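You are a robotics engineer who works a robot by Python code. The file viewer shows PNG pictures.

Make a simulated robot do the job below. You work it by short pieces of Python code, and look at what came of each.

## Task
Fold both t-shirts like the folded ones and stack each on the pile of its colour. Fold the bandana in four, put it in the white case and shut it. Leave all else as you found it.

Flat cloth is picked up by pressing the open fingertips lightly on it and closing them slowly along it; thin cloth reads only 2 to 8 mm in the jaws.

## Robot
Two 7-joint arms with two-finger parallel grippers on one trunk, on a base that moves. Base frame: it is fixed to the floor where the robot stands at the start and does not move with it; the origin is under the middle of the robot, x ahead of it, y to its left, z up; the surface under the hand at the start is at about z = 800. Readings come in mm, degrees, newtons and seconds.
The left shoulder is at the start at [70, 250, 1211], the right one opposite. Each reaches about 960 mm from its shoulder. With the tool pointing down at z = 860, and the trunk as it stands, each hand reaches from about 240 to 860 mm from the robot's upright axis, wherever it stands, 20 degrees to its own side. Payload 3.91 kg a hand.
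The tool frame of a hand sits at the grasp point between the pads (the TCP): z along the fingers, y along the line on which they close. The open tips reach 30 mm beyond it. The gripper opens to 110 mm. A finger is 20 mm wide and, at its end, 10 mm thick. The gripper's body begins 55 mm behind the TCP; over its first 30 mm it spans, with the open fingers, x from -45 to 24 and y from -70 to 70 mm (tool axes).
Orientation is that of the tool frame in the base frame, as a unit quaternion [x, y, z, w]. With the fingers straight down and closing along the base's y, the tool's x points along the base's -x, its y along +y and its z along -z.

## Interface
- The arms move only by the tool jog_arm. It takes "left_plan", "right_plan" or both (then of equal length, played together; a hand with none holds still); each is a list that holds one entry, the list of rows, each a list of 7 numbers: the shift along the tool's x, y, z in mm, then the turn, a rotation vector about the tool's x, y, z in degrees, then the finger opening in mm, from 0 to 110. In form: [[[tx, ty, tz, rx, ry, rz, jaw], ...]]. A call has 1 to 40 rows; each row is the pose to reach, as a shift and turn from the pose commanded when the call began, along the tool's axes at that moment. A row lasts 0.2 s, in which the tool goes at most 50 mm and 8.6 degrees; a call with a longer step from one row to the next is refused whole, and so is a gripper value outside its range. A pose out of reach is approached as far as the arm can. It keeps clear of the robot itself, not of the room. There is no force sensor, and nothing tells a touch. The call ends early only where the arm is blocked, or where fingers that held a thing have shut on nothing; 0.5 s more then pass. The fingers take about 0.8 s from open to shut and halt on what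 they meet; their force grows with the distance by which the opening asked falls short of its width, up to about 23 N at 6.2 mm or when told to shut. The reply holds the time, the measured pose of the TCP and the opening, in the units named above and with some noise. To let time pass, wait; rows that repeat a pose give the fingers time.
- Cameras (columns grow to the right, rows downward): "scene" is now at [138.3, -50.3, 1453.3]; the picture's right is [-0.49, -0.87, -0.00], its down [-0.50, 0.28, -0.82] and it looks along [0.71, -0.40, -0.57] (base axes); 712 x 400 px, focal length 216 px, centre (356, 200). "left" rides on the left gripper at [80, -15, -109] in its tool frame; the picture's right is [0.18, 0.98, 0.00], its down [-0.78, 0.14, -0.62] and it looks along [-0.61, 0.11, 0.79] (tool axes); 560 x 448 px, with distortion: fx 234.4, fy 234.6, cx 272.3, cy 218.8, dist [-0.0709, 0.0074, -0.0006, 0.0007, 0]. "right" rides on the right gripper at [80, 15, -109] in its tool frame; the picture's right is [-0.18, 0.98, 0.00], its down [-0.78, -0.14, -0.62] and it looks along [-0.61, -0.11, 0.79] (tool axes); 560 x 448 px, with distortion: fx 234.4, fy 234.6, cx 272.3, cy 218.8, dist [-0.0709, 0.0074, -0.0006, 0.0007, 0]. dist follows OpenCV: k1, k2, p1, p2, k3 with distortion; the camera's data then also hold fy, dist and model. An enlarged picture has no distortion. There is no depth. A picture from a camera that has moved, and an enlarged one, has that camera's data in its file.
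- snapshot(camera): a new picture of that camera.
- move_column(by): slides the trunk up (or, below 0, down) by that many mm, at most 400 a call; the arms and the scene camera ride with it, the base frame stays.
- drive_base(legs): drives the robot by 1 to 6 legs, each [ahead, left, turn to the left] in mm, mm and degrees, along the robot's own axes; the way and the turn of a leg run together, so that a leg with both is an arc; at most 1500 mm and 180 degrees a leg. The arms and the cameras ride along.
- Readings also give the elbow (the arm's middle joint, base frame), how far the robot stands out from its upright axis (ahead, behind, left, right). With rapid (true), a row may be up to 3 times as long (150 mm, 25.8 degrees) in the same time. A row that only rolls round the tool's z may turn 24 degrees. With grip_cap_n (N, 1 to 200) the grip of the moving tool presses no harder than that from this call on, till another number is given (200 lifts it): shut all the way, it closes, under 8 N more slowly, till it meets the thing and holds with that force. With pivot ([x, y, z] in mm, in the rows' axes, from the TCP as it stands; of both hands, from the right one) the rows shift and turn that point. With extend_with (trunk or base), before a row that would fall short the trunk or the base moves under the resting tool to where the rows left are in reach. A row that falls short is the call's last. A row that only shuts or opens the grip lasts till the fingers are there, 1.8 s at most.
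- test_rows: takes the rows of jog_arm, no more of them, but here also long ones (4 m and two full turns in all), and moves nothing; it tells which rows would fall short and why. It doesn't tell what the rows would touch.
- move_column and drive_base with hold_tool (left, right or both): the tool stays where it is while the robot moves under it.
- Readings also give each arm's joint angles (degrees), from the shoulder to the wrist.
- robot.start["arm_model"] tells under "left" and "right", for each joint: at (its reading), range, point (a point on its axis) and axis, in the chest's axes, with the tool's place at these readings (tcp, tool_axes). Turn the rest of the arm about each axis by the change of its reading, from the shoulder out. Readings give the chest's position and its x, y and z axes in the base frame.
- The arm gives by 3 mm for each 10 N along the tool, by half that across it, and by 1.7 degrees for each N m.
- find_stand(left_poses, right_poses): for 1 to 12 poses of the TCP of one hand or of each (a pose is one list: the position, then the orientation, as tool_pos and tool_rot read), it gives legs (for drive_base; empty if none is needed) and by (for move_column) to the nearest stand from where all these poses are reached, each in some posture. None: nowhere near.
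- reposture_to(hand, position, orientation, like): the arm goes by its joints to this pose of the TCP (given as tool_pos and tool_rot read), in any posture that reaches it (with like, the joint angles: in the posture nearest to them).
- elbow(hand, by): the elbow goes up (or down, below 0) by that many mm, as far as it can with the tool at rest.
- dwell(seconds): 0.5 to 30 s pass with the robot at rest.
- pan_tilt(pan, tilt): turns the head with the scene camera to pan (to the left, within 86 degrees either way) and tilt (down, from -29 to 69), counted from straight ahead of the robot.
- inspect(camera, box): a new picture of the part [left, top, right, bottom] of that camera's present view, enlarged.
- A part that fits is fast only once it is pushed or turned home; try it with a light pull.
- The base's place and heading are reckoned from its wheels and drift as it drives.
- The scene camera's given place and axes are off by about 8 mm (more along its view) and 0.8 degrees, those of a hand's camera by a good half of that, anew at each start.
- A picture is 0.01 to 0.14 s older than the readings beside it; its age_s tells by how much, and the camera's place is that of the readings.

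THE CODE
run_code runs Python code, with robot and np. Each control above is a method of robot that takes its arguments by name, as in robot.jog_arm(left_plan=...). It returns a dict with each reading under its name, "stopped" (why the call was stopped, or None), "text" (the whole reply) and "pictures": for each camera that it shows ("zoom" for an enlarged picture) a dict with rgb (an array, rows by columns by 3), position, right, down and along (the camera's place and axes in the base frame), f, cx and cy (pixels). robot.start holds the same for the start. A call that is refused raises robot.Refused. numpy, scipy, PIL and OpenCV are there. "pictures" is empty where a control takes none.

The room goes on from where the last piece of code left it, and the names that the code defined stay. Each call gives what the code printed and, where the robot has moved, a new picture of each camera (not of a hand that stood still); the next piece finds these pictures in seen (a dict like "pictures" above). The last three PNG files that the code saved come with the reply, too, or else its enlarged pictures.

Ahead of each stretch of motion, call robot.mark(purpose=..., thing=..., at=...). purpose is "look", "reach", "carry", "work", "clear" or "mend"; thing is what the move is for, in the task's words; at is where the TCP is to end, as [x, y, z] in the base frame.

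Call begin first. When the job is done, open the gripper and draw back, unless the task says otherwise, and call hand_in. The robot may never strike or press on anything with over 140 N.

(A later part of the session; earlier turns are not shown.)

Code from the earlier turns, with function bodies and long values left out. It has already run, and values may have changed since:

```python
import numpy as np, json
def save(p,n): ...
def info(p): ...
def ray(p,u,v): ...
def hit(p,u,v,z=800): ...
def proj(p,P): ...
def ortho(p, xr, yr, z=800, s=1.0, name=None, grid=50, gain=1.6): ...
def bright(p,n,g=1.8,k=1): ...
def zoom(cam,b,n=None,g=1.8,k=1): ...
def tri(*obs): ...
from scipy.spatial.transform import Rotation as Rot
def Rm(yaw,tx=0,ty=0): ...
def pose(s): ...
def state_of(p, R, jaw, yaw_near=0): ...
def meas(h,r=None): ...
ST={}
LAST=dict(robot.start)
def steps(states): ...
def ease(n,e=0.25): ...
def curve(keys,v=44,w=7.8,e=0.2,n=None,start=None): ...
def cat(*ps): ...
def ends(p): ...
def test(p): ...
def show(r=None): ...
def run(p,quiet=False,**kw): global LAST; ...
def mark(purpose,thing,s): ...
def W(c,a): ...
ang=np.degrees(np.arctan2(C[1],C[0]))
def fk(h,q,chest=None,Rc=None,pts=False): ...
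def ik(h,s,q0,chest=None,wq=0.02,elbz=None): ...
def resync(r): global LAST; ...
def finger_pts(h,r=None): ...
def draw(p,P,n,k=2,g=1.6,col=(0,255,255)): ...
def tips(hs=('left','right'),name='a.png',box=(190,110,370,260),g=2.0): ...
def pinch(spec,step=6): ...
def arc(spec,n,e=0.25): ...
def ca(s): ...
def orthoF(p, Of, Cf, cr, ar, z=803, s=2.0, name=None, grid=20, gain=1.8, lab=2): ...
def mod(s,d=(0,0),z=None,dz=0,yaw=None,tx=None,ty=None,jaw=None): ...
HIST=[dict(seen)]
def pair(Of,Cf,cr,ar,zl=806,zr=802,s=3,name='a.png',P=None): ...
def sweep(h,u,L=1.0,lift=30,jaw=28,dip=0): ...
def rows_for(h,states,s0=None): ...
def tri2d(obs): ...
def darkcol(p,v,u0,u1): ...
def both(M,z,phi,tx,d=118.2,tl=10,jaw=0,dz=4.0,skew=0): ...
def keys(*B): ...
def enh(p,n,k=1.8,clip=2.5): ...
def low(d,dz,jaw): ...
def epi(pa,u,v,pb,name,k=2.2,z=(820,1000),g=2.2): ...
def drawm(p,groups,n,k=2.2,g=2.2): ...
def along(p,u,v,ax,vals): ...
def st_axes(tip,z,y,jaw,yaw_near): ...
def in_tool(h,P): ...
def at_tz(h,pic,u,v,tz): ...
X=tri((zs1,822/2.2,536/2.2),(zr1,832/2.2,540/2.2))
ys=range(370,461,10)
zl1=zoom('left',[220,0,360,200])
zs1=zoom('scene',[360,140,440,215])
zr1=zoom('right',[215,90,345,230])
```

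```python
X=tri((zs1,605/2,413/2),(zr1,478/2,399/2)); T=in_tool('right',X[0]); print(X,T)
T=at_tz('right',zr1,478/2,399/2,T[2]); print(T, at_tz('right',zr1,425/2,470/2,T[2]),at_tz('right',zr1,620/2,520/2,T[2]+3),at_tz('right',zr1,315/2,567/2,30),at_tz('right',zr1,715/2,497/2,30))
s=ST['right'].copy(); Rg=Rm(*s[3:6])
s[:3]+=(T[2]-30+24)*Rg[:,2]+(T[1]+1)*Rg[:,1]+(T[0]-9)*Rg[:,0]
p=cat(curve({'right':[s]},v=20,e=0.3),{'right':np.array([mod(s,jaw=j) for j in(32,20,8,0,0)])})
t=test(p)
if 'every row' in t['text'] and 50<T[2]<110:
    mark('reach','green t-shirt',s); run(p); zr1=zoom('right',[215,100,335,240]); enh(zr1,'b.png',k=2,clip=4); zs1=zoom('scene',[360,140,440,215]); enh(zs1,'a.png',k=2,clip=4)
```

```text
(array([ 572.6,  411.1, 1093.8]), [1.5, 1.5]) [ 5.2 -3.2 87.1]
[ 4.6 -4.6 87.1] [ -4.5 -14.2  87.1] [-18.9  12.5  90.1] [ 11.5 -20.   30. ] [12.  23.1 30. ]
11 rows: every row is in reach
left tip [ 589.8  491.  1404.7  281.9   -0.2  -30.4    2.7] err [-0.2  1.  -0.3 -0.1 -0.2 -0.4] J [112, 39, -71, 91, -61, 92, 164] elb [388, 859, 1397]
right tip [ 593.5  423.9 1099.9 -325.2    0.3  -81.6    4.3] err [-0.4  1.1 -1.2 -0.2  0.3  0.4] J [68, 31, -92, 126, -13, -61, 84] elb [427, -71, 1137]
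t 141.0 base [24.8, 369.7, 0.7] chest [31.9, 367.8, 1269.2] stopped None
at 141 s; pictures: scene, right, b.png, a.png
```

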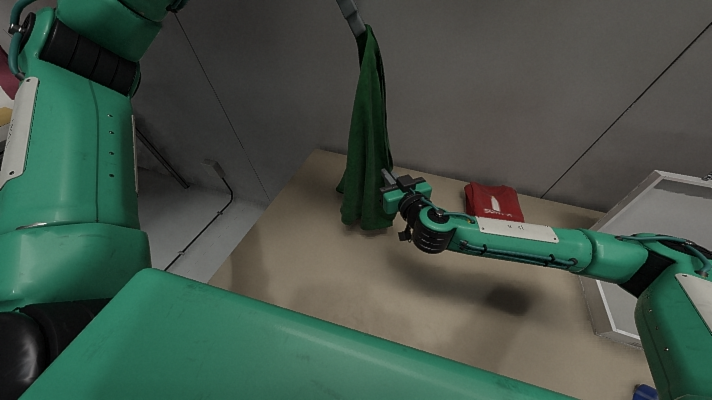

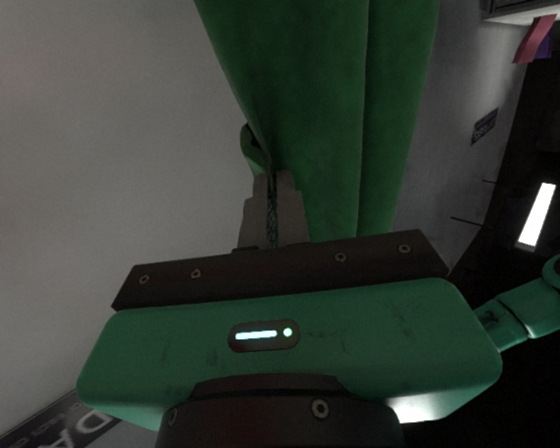

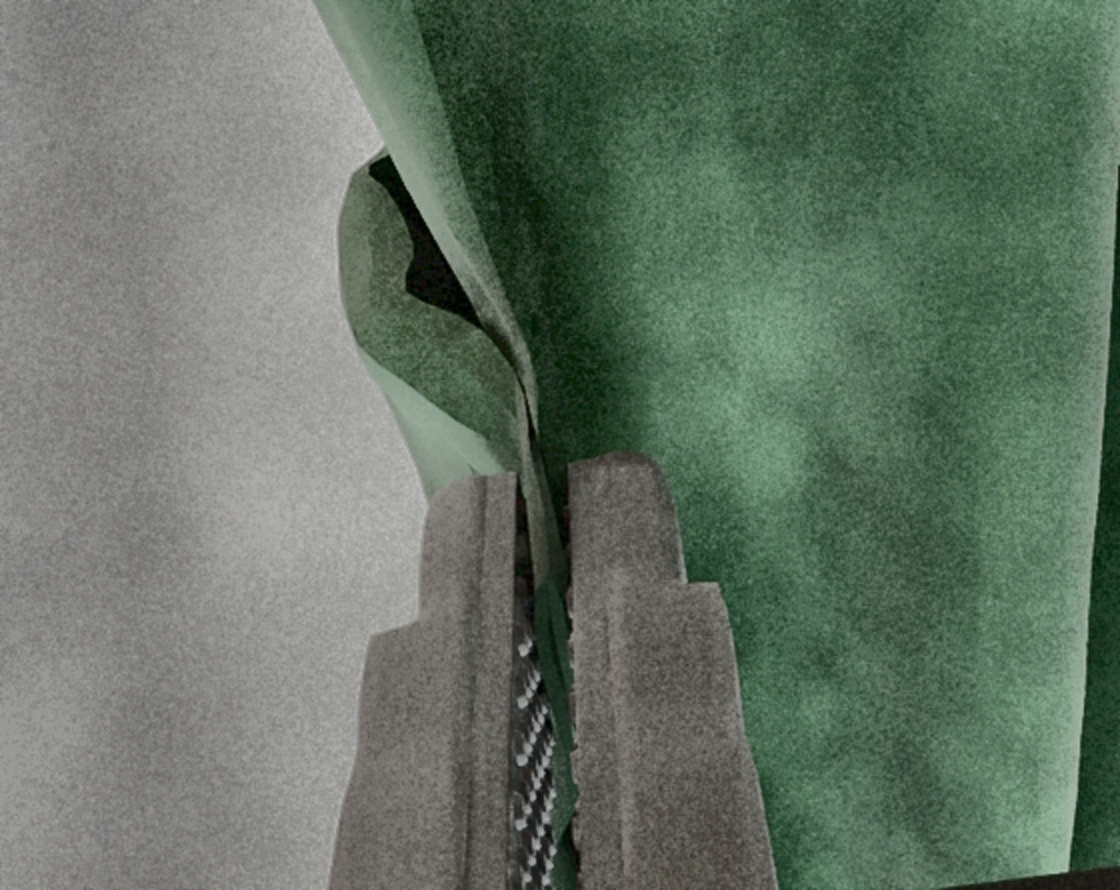

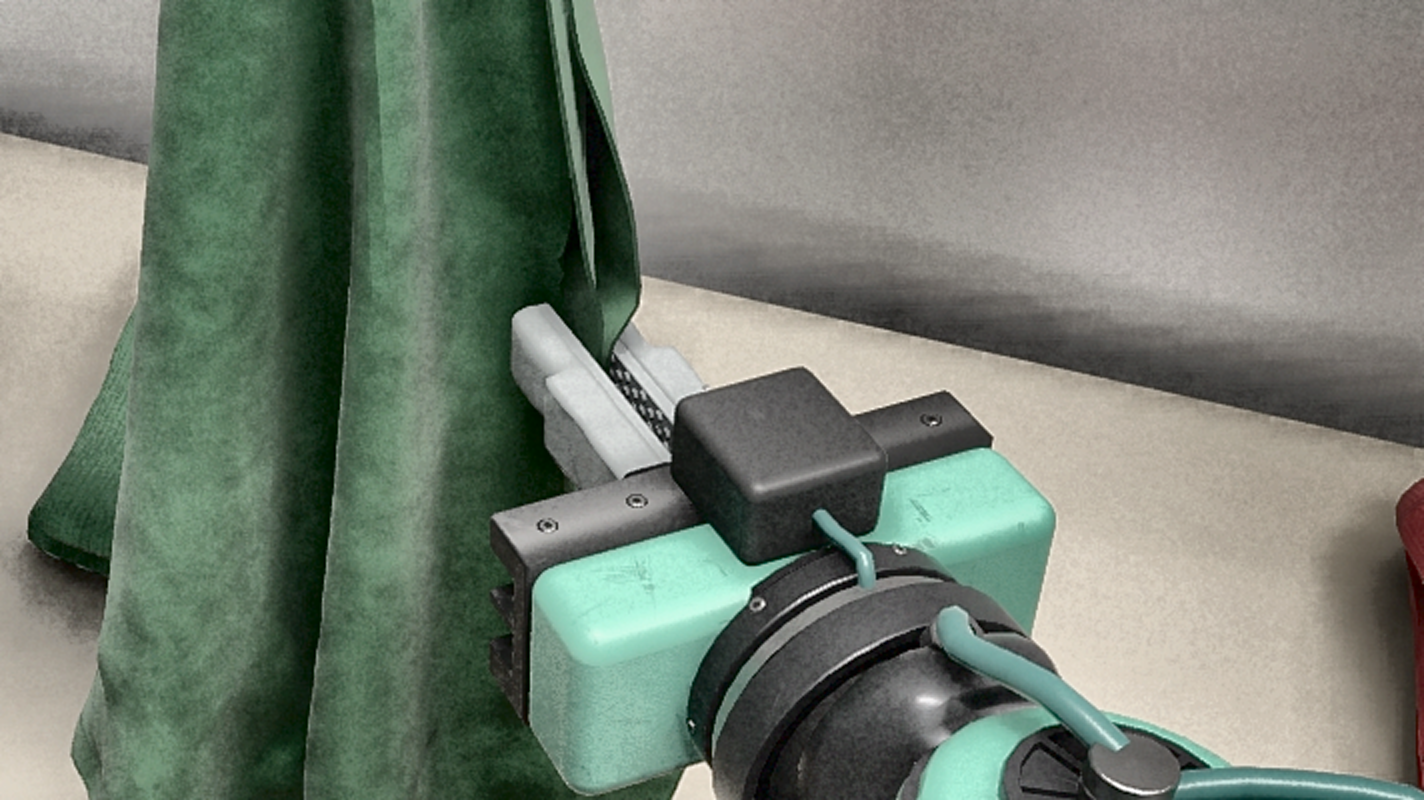

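```python
p=curve({'left':[[570,490,1395,277,0,-26,0]],'right':[[535,350,1135,-305,0,-72,0]]},v=30,w=6.5,e=0.3); t=test(p)
if 'every row' in t['text']:
    mark('work','green t-shirt',p['right'][-1]); run(p); zr1=zoom('right',[190,40,370,240]); enh(zr1,'b.png',k=2,clip=4); zs1=zoom('scene',[340,110,480,250]); enh(zs1,'a.png',k=2,clip=4)
```

```text
5 rows: every row is in reach
left tip [ 570.5  490.1 1394.3  277.1   -0.1  -26.1    2.7] err [ 0.5  0.1 -0.7  0.1 -0.1 -0.1] J [112, 39, -71, 92, -60, 96, 162] elb [390, 855, 1399]
right tip [ 535.3  350.5 1134.4 -305.2   -0.2  -71.8    4.3] err [ 0.3  0.5 -0.6 -0.2 -0.2  0.2] J [87, 52, -99, 136, 14, -32, 73] elb [361, -185, 1251]
t 142.9 base [24.8, 369.7, 0.7] chest [31.6, 367.0, 1269.3] stopped None
at 145 s; pictures: scene, right, left, b.png, a.png
```

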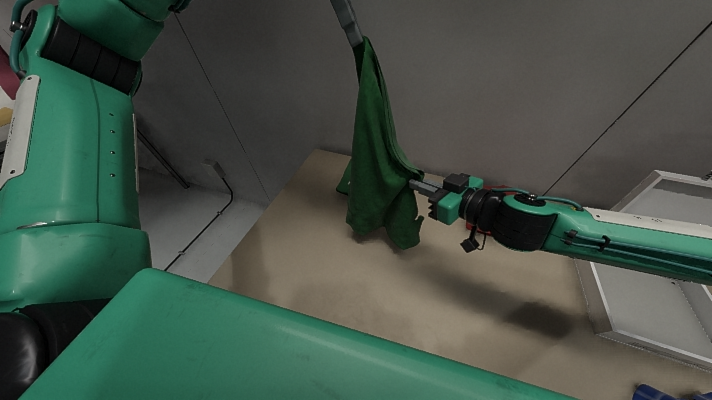

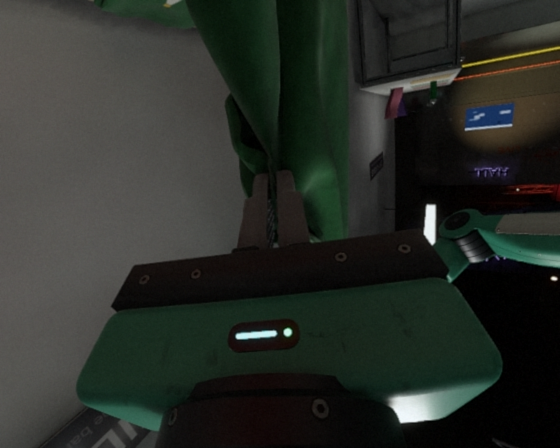

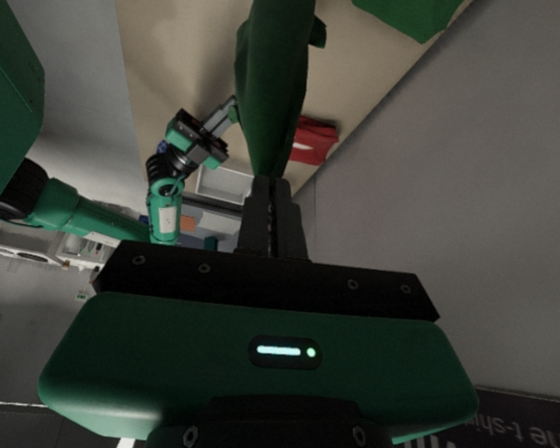

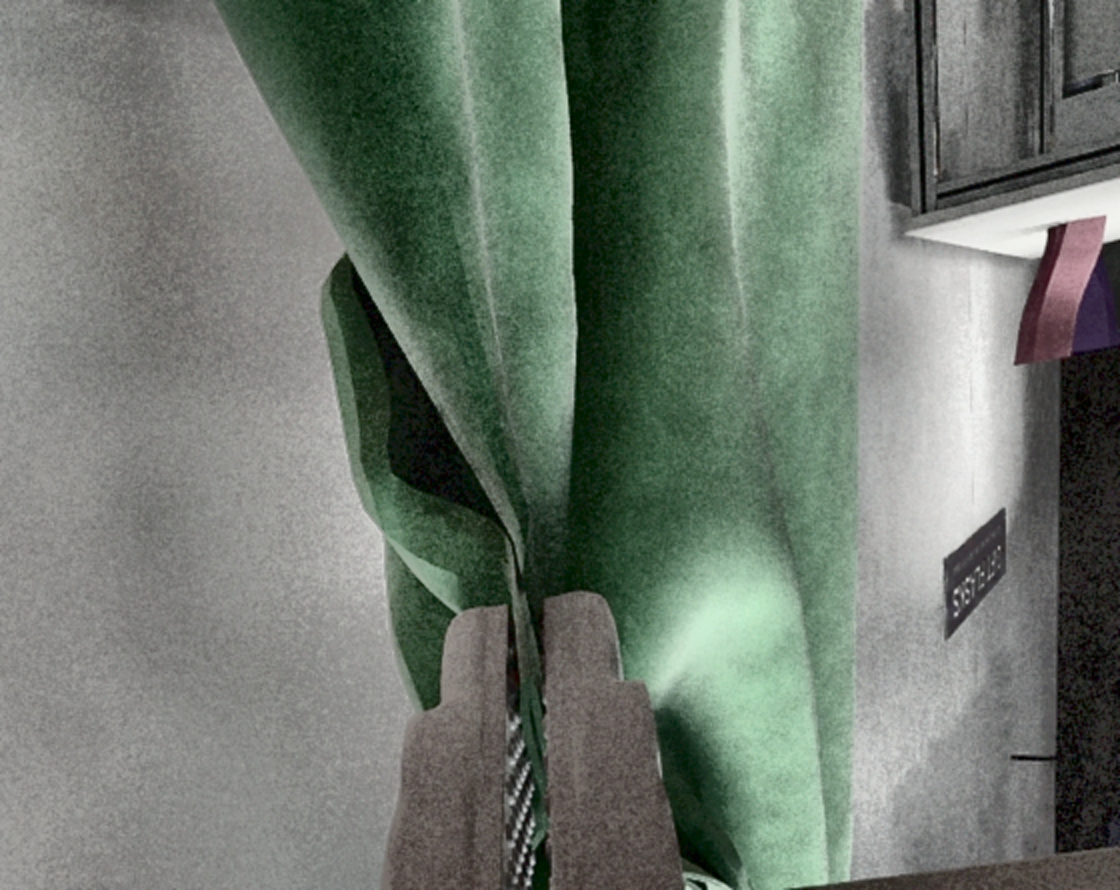

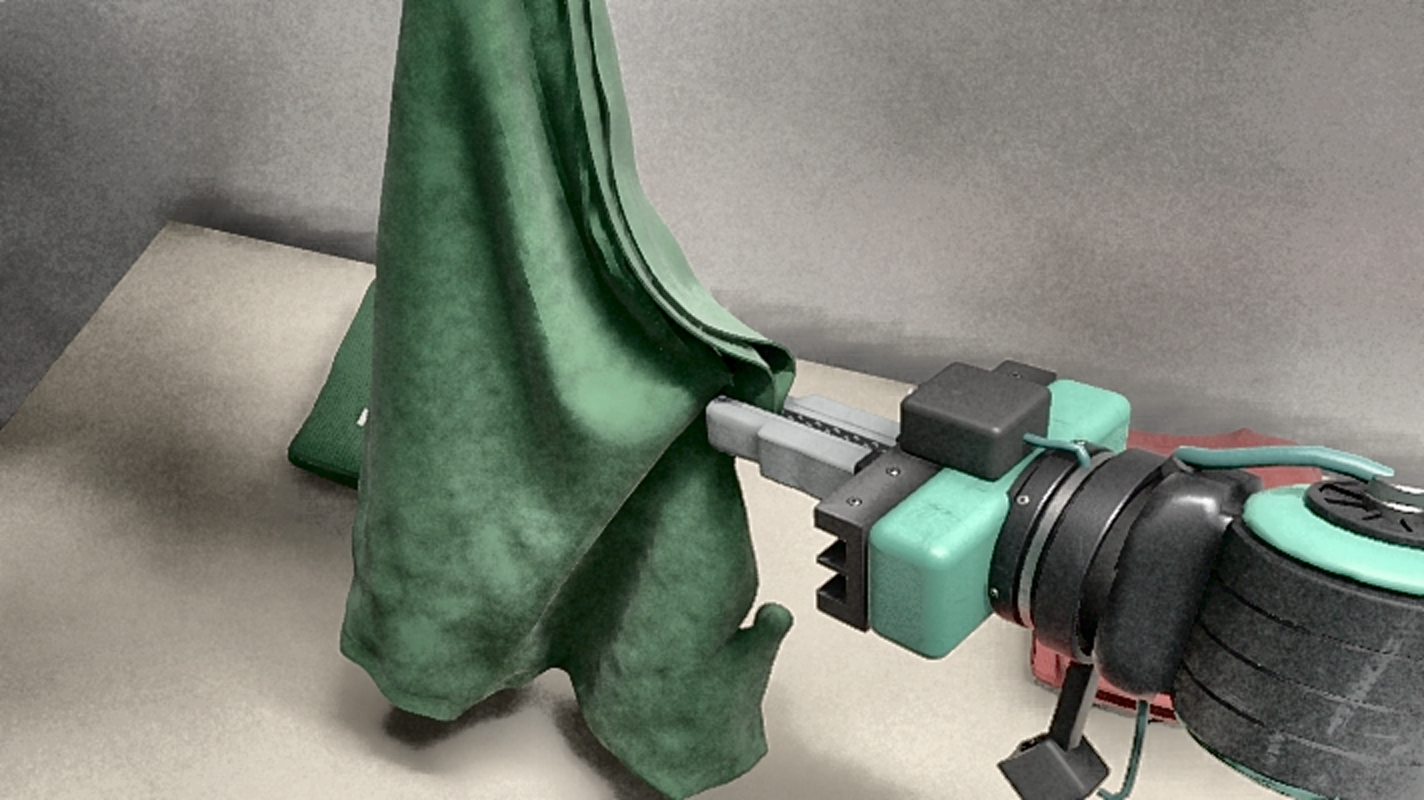

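```python
sR=[593,410,1102,-332,0,-82,0]
p=curve({'left':[[590,490,1405,282,0,-30,0]],'right':[sR]},v=30,w=6.5,e=0.3)
p=cat(p,{'left':np.array([p['left'][-1]]*3),'right':np.array([mod(sR,jaw=j) for j in(10,18,18)])}); t=test(p)
if 'every row' in t['text']:
    mark('mend','green t-shirt',sR); run(p); zr1=zoom('right',[215,100,335,240]); enh(zr1,'b.png',k=2,clip=4); zs1=zoom('scene',[360,140,440,215]); enh(zs1,'a.png',k=2,clip=4)
```

```text
10 rows: every row is in reach
left tip [ 589.8  491.  1404.2  281.8    0.1  -30.1    2.7] err [-0.2  1.  -0.8 -0.2  0.1 -0.1] J [112, 39, -71, 91, -61, 93, 164] elb [389, 858, 1397]
right tip [ 592.6  411.  1101.2 -332.1    0.3  -81.8   17.9] err [-0.4  1.  -0.8 -0.1  0.3  0.2] J [67, 30, -91, 127, -15, -71, 84] elb [429, -60, 1128]
t 149.5 base [24.8, 369.7, 0.7] chest [31.9, 367.5, 1269.4] stopped None
at 151 s; pictures: scene, right, left, b.png, a.png
```

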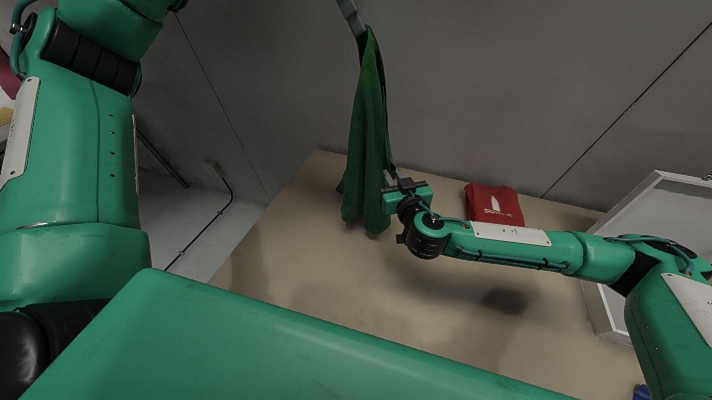

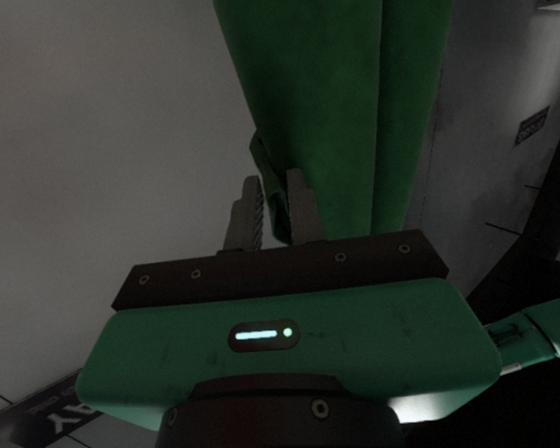

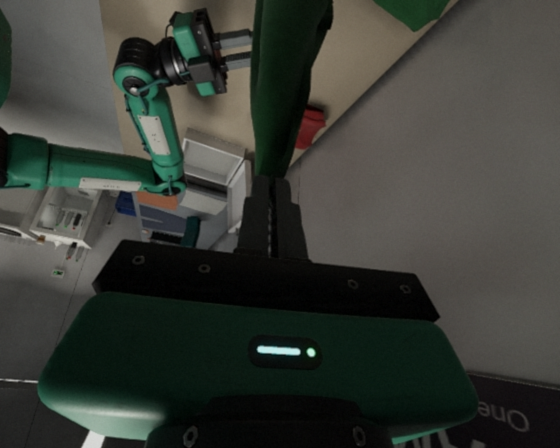

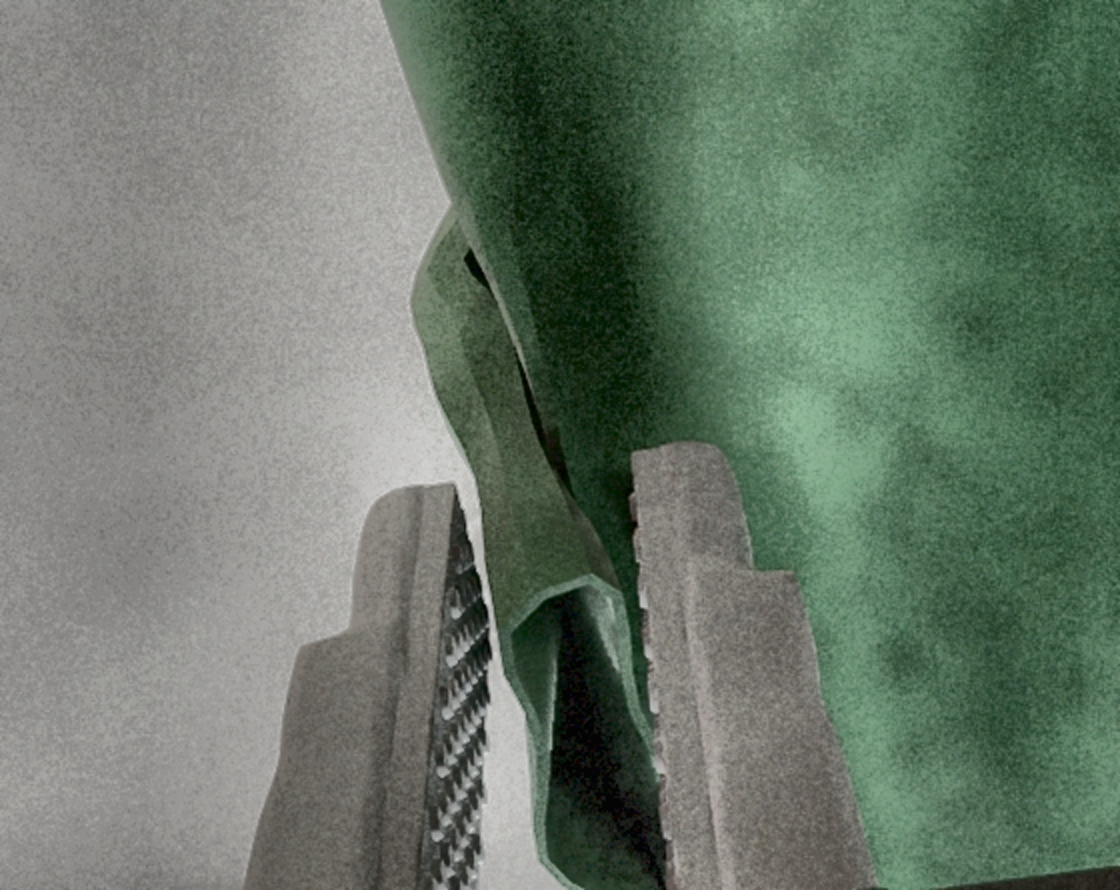

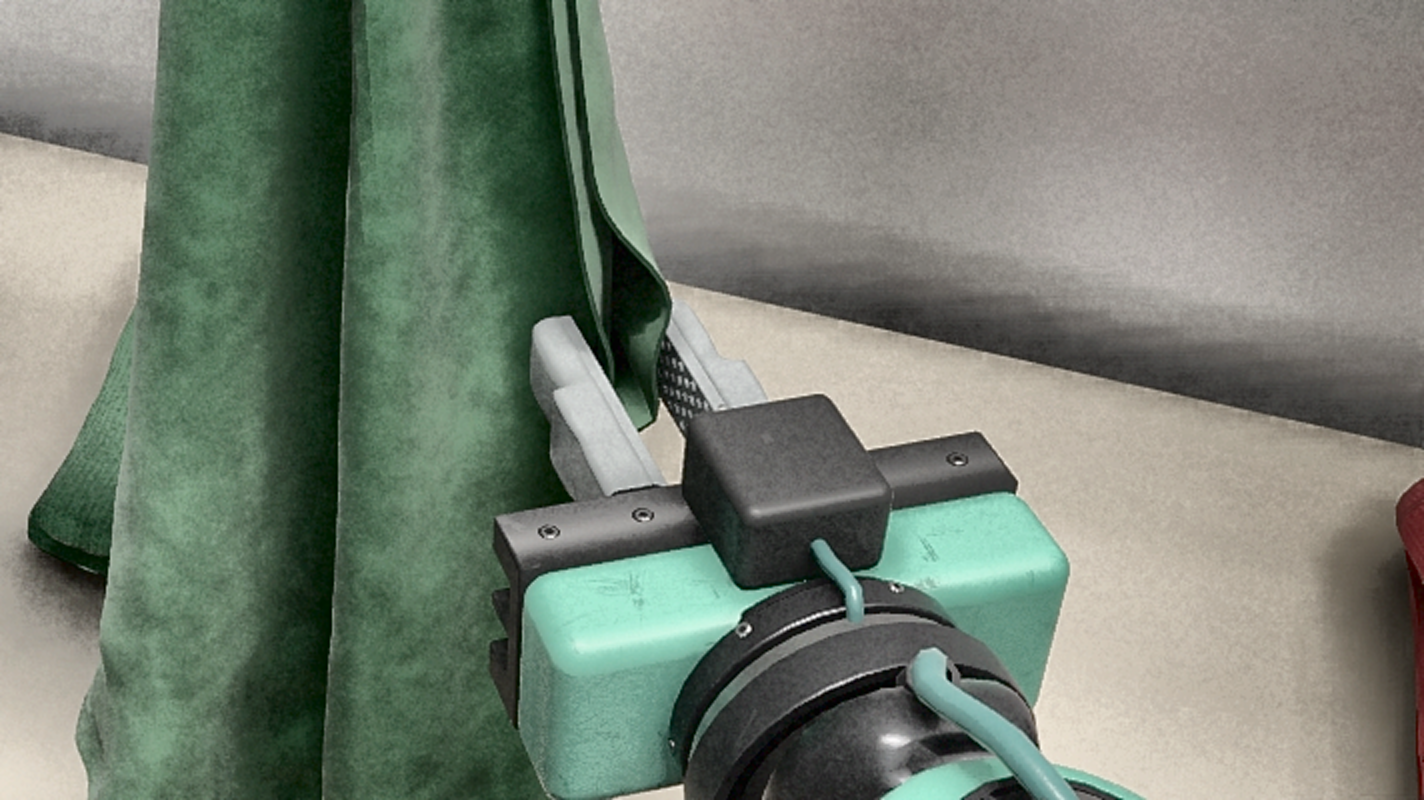

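```python
s=ST['right'].copy(); Rg=Rm(*s[3:6]); s1=s.copy(); s1[:3]+=-7*Rg[:,1]-2*Rg[:,2]; s2=s.copy(); s2[:3]+=-14*Rg[:,1]-3*Rg[:,2]
p={'right':np.array([s1,s2,s2,mod(s2,jaw=8),mod(s2,jaw=0),mod(s2,jaw=0)])}
mark('mend','green t-shirt',s2); run(p); zr1=zoom('right',[215,100,335,240]); enh(zr1,'b.png',k=2,clip=4); zs1=zoom('scene',[360,140,440,215]); enh(zs1,'a.png',k=2,clip=4)
```

```text
left tip [ 590.   490.9 1404.2  281.8    0.1  -30.1    2.7] err [-0.   0.9 -0.8 -0.2  0.1 -0.1] J [112, 39, -71, 91, -61, 93, 164] elb [389, 858, 1397]
right tip [ 597.2  396.8 1101.6 -332.1    0.3  -81.7    2.7] err [ 0.3  0.5 -0.8 -0.1  0.3  0.3] J [67, 32, -91, 128, -14, -69, 85] elb [423, -75, 1135]
t 153.0 base [24.8, 369.7, 0.7] chest [31.8, 367.7, 1270.1] stopped None
at 153 s; pictures: scene, right, b.png, a.png
```

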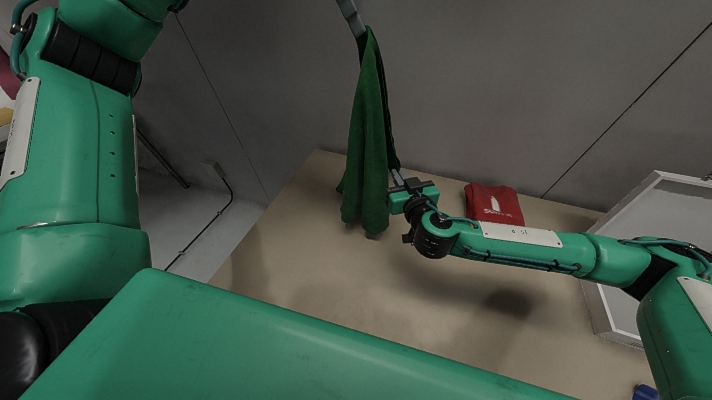

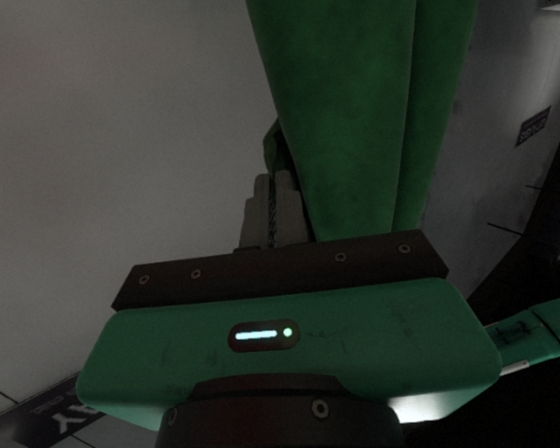

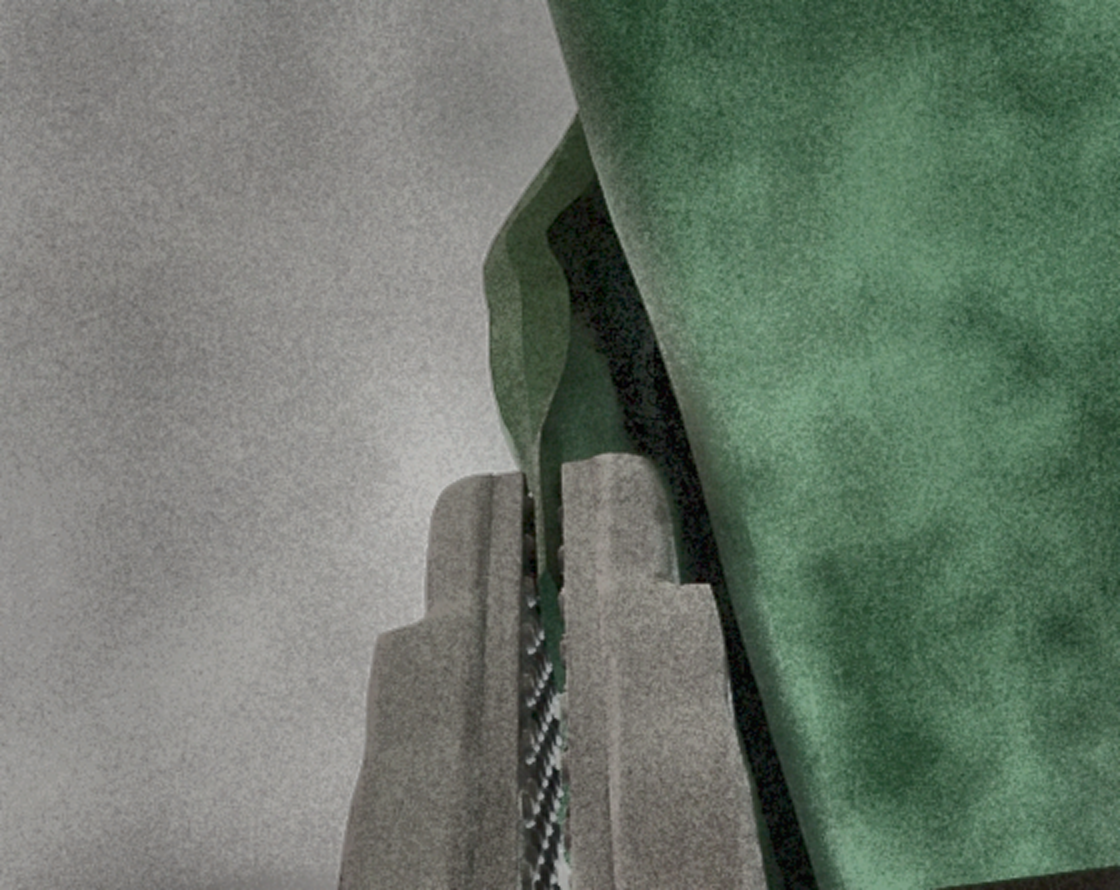

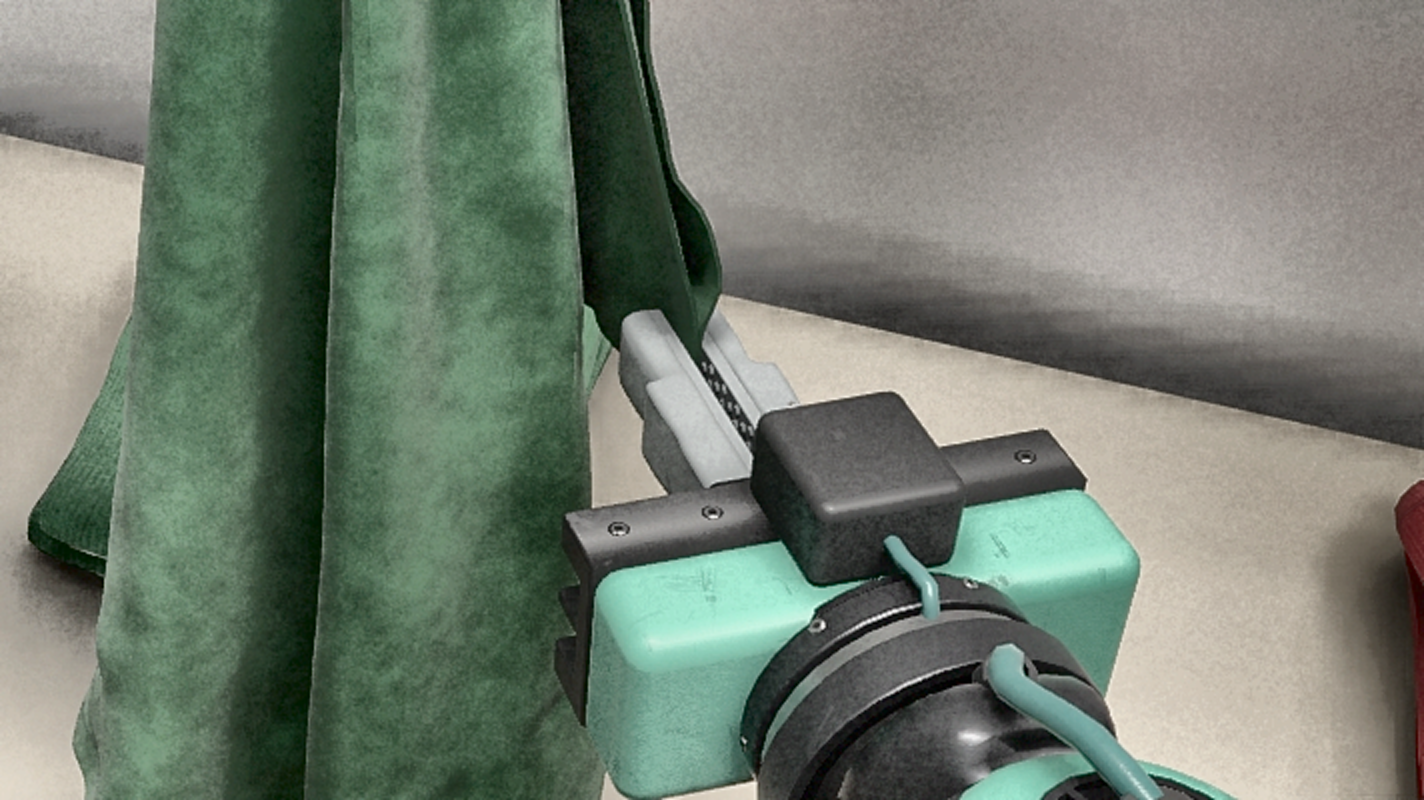

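```python
p=curve({'left':[[550,490,1375,275,0,-26,0],[480,475,1345,268,0,-22,0],[435,452,1330,265.5,0,-18,0]],
         'right':[[545,300,1150,-305,0,-70,0],[465,195,1240,-283,0,-45,0],[410,139,1327,-274.5,0,-18,0]]},v=42,w=7,e=0.25)
print(np.linalg.norm(p['left'][:,:3]-p['right'][:,:3],axis=1)); t=test(p)
if 'every row' in t['text']:
    mark('work','green t-shirt',p['right'][-1]); run(p)
```

```text
[316.1 313.7 310.  305.  299.8 295.9 294.  293.1 293.3 294.8 297.5 301.  304.6 308.2 310.9 312.7 313.7 314. ]
18 rows: every row is in reach
left tip [ 435.   452.8 1328.9  265.4    0.1  -18.4    2.7] err [ 0.   0.8 -1.1 -0.1  0.1 -0.4] J [115, 40, -74, 116, -54, 91, 169] elb [378, 864, 1409]
right tip [ 409.9  140.5 1327.1 -274.9   -0.2  -17.7    2.7] err [-0.1  1.5  0.1 -0.4 -0.2  0.3] J [150, 63, -111, 123, 137, -88, -24] elb [210, -228, 1439]
t 158.4 base [24.8, 369.7, 0.7] chest [30.6, 366.4, 1269.1] stopped None
at 159 s; pictures: scene, right, left
```

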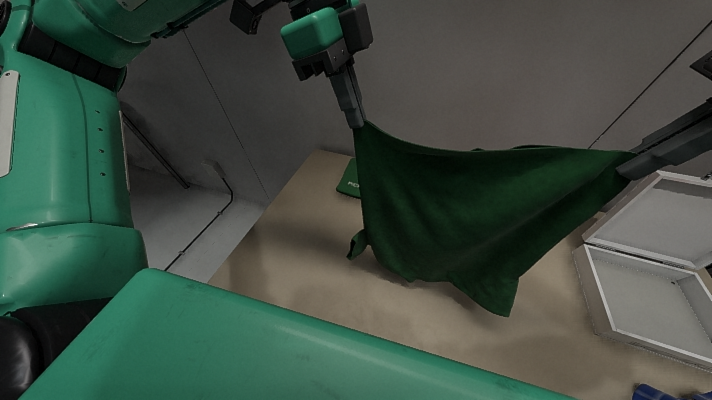

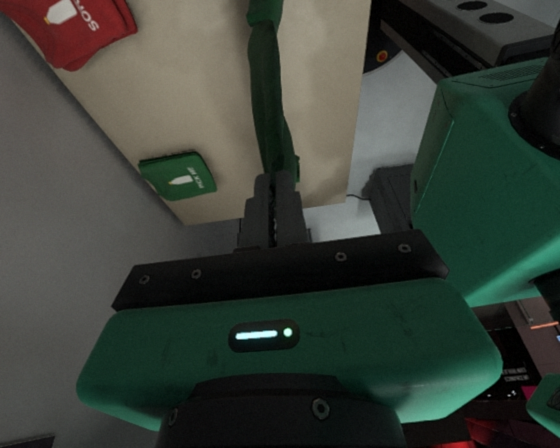

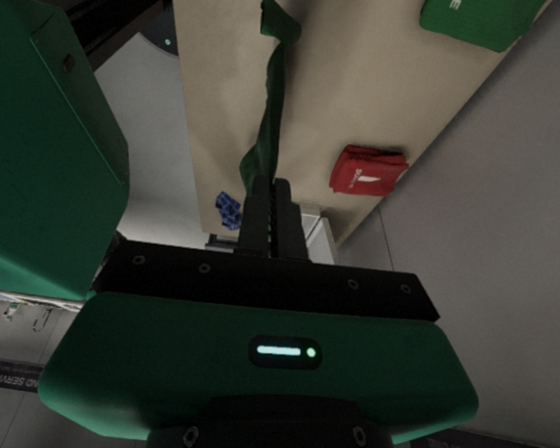

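```python
HIST.append(dict(seen))
zs1=zoom('scene',[335,200,540,325]); enh(zs1,'a.png',k=2,clip=3)
zs2=zoom('scene',[335,105,645,325]); enh(zs2,'b.png',k=2,clip=3)
zl1=zoom('left',[200,0,360,200]); enh(zl1,'c.png',k=1.6)
```

```text
at 161 s; pictures: a.png, b.png, c.png
```

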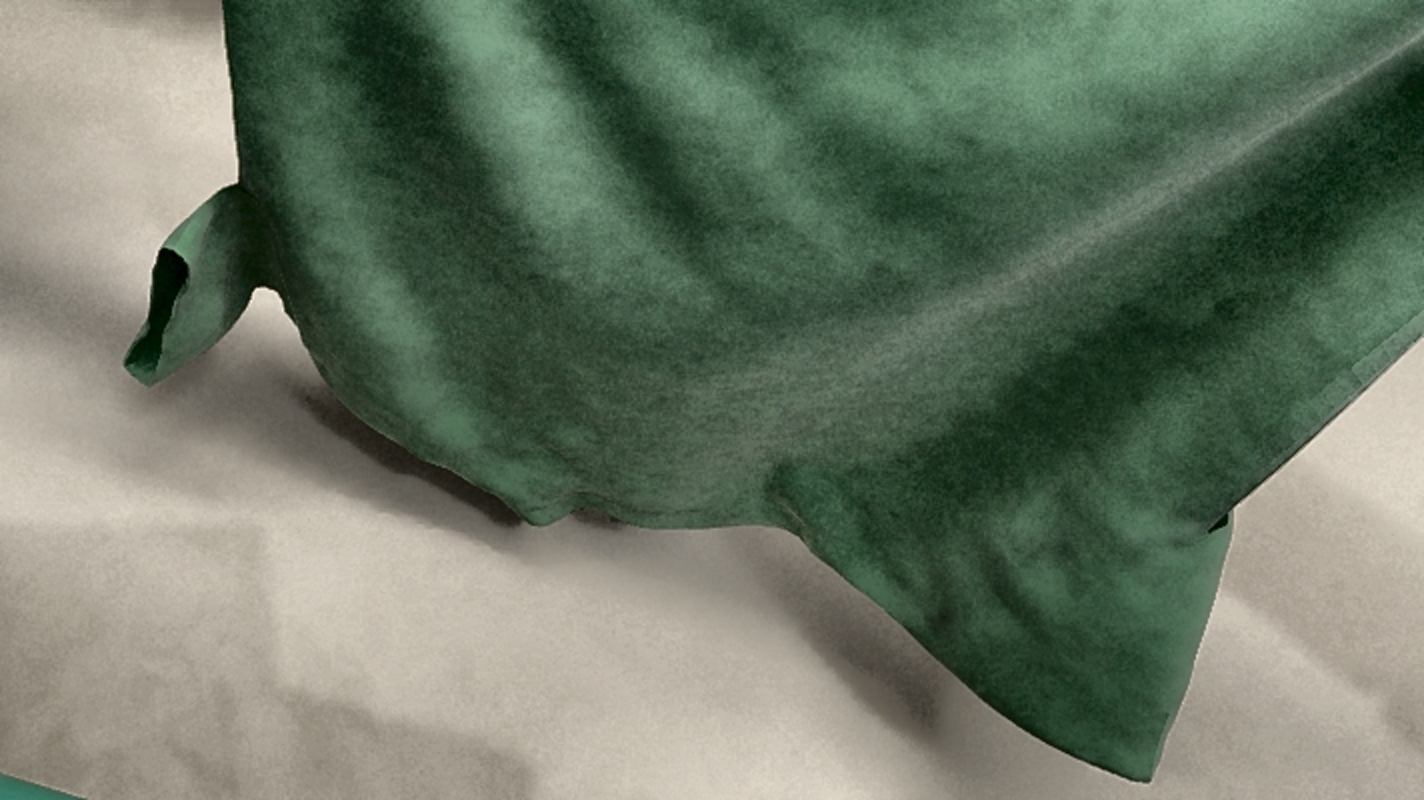

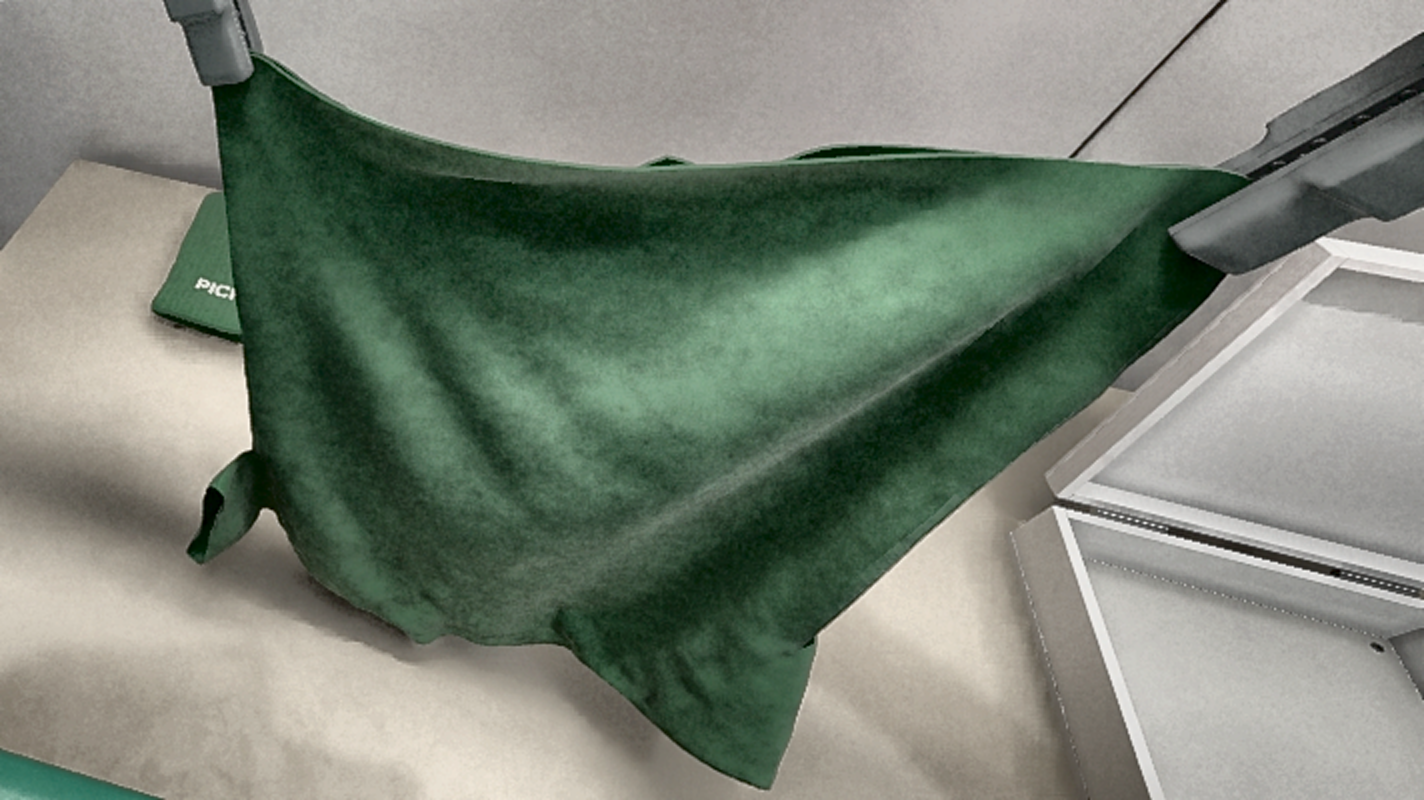

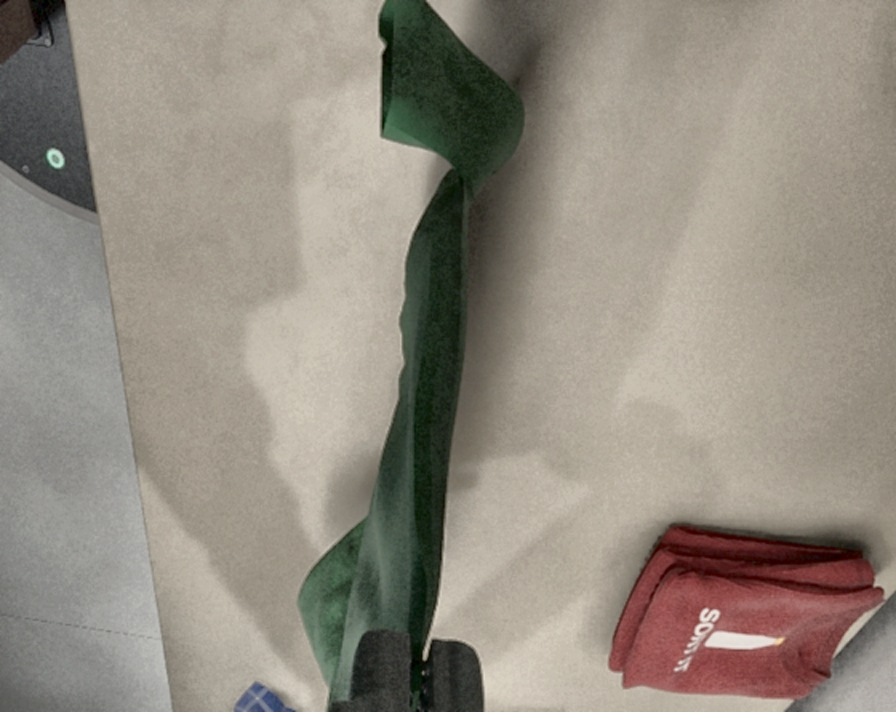

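```python
robot.mark(purpose='carry',thing='green t-shirt',at=[float(x) for x in LAST['left_tool_pos']])
r=robot.drive_base(legs=[[-22,-235,-0.7]],hold_tool='both'); resync(r); show()
def hem(c,a,z,phi,tx,d=326,tl=0,jaw=0,dz=3):
    M=W(c,a); u=np.array([np.cos(np.radians(phi)),np.sin(np.radians(phi))])
    return {'left':np.r_[M+u*d/2,z+dz/2,phi+180,tx,-tl,jaw],'right':np.r_[M-u*d/2,z-dz/2,phi-360,-tx,-tl,jaw]}
K=[hem(-10,420,1325,45,0,d=320,tl=12),hem(22,470,1310,ang,0,d=324,tl=4)]
K2=[hem(22,470,1265,ang,0,tl=4),hem(22,420,1225,ang,-5,tl=4),hem(22,250,1050,ang,-15,tl=4),hem(22,90,880,ang,-25,tl=4),hem(22,25,820,ang,-30,tl=4)]
pa=curve(keys(*K),v=42,w=7,e=0.25); test(pa); test(cat(pa,curve(keys(*K2),start=ends(pa))));
```

```text
left tip [ 432.8  454.7 1329.   265.5    0.1  -18.2    2.7] err [0. 0. 0. 0. 0. 0.] J [111, 69, -71, 111, -53, 109, 142] elb [224, 746, 1334]
right tip [ 409.1  142.6 1327.2 -274.5    0.1  -17.6    2.7] err [0. 0. 0. 0. 0. 0.] J [144, 26, -106, 112, 141, -66, -10] elb [296, -281, 1562]
t 166.0 base [6.7, 134.7, 0.1] chest [8.8, 131.8, 1268.8] stopped None
18 rows: right hand would fall short: row 17, 18 (row 17: the arm would meet the robot's body; short by 8.0 mm and 2.0 degrees; the last pose is in reach with the trunk moved by 100.0 mm; with extend_with the robot looks for a place from which the rows are in reach)
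38 rows: right hand would fall short: row 17, 18, 19, 20, 21 (row 17: the arm would meet the robot's body; short by 8.0 mm and 2.0 degrees; another posture of the arm reaches the last pose; with extend_with the robot looks for a place from which the rows are in reach)
at 167 s; pictures: scene
```

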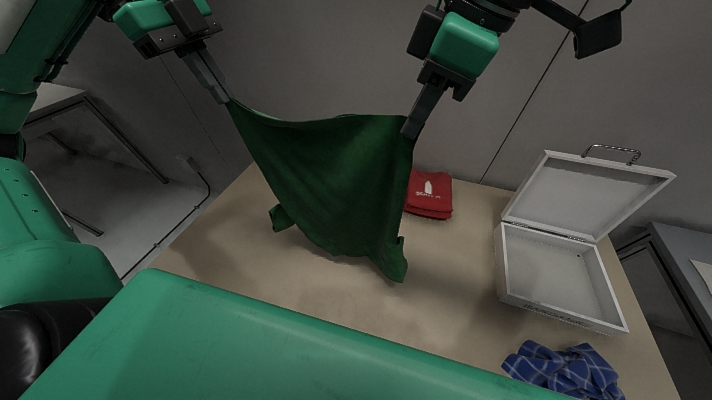

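```python
def hem2(c,a,z,phi,txl,txr,tyr,d=326,tyl=-4):
    b=hem(c,a,z,phi,txl,d); b['right'][4]=txr; b['right'][5]=tyr; b['left'][5]=tyl; return b
for c0,txr,tyr in((25,-20,0),(25,-20,10),(25,0,12),(25,-30,8),(40,-20,8)):
    K=[hem2(0,420,1325,45,0,txr/2,-8,d=320,tyl=-12),hem2(c0,470,1310,ang,0,txr,tyr,d=324)]
    K2=[hem2(c0,472,1270,ang,0,txr,tyr),hem2(c0,420,1225,ang,-5,txr*.7,tyr),hem2(25,250,1050,ang,-15,5,tyr/2),hem2(25,90,880,ang,-25,22,0),hem2(25,25,820,ang,-30,30,-2)]
    pa=curve(keys(*K),v=42,w=7,e=0.25); print(c0,txr,tyr); t=test(cat(pa,curve(keys(*K2),start=ends(pa))))
    if 'every row' in t['text']: break
```

```text
25 -20 0
38 rows: every row is in reach
at 167 s; pictures: scene
```

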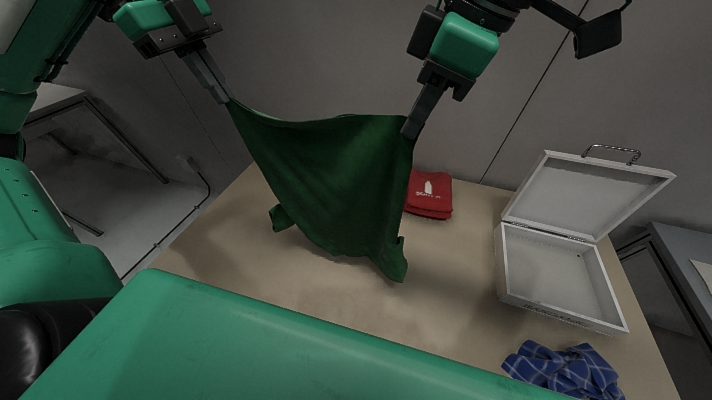

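```python
mark('carry','green t-shirt',pa['left'][-1]); run(pa)
```

```text
left tip [ 669.6  377.1 1312.3  175.5    0.2   -4.1    2.7] err [-0.1 -2.4  0.8  0.2  0.2 -0.1] J [122, 31, -106, 68, -63, 105, 32] elb [376, 570, 1453]
right tip [ 346.6  402.5 1309.2 -364.9  -20.1   -0.1    2.7] err [-0.1 -3.2  0.7 -0.2 -0.1 -0.1] J [141, -8, -97, 90, 140, -59, 96] elb [323, -41, 1575]
t 171.9 base [6.7, 134.7, 0.1] chest [9.8, 131.5, 1269.5] stopped None
at 172 s; pictures: scene, right, left
```

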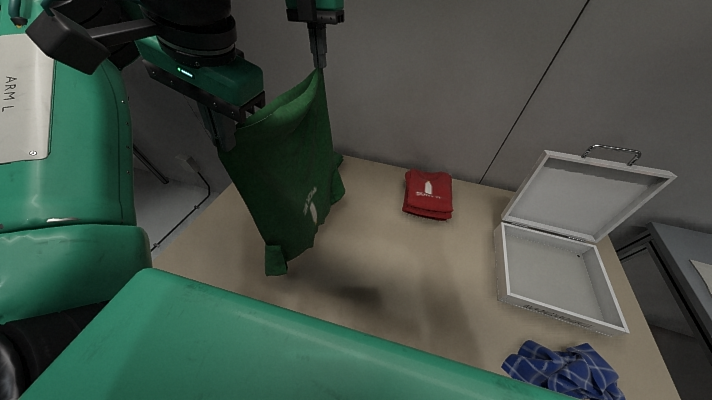

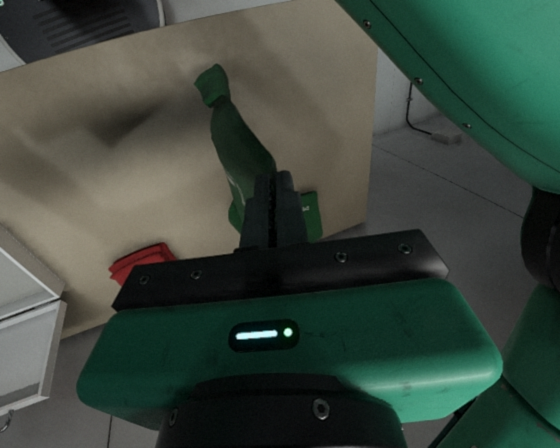

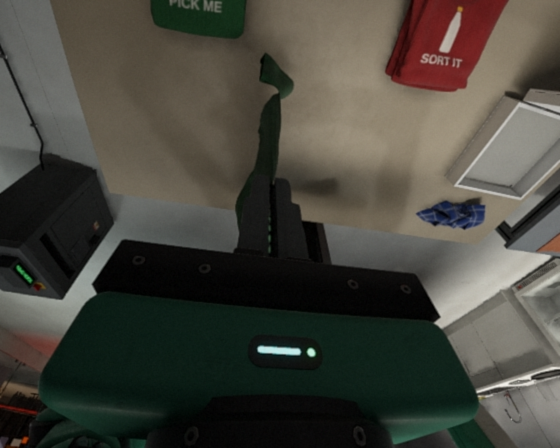

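```python
HIST.append(dict(seen))
zs1=zoom('scene',[240,150,370,290]); enh(zs1,'a.png',k=2,clip=3)
zr1=zoom('right',[160,50,320,240]); enh(zr1,'b.png',k=1.8)
```

```text
at 173 s; pictures: a.png, b.png
```

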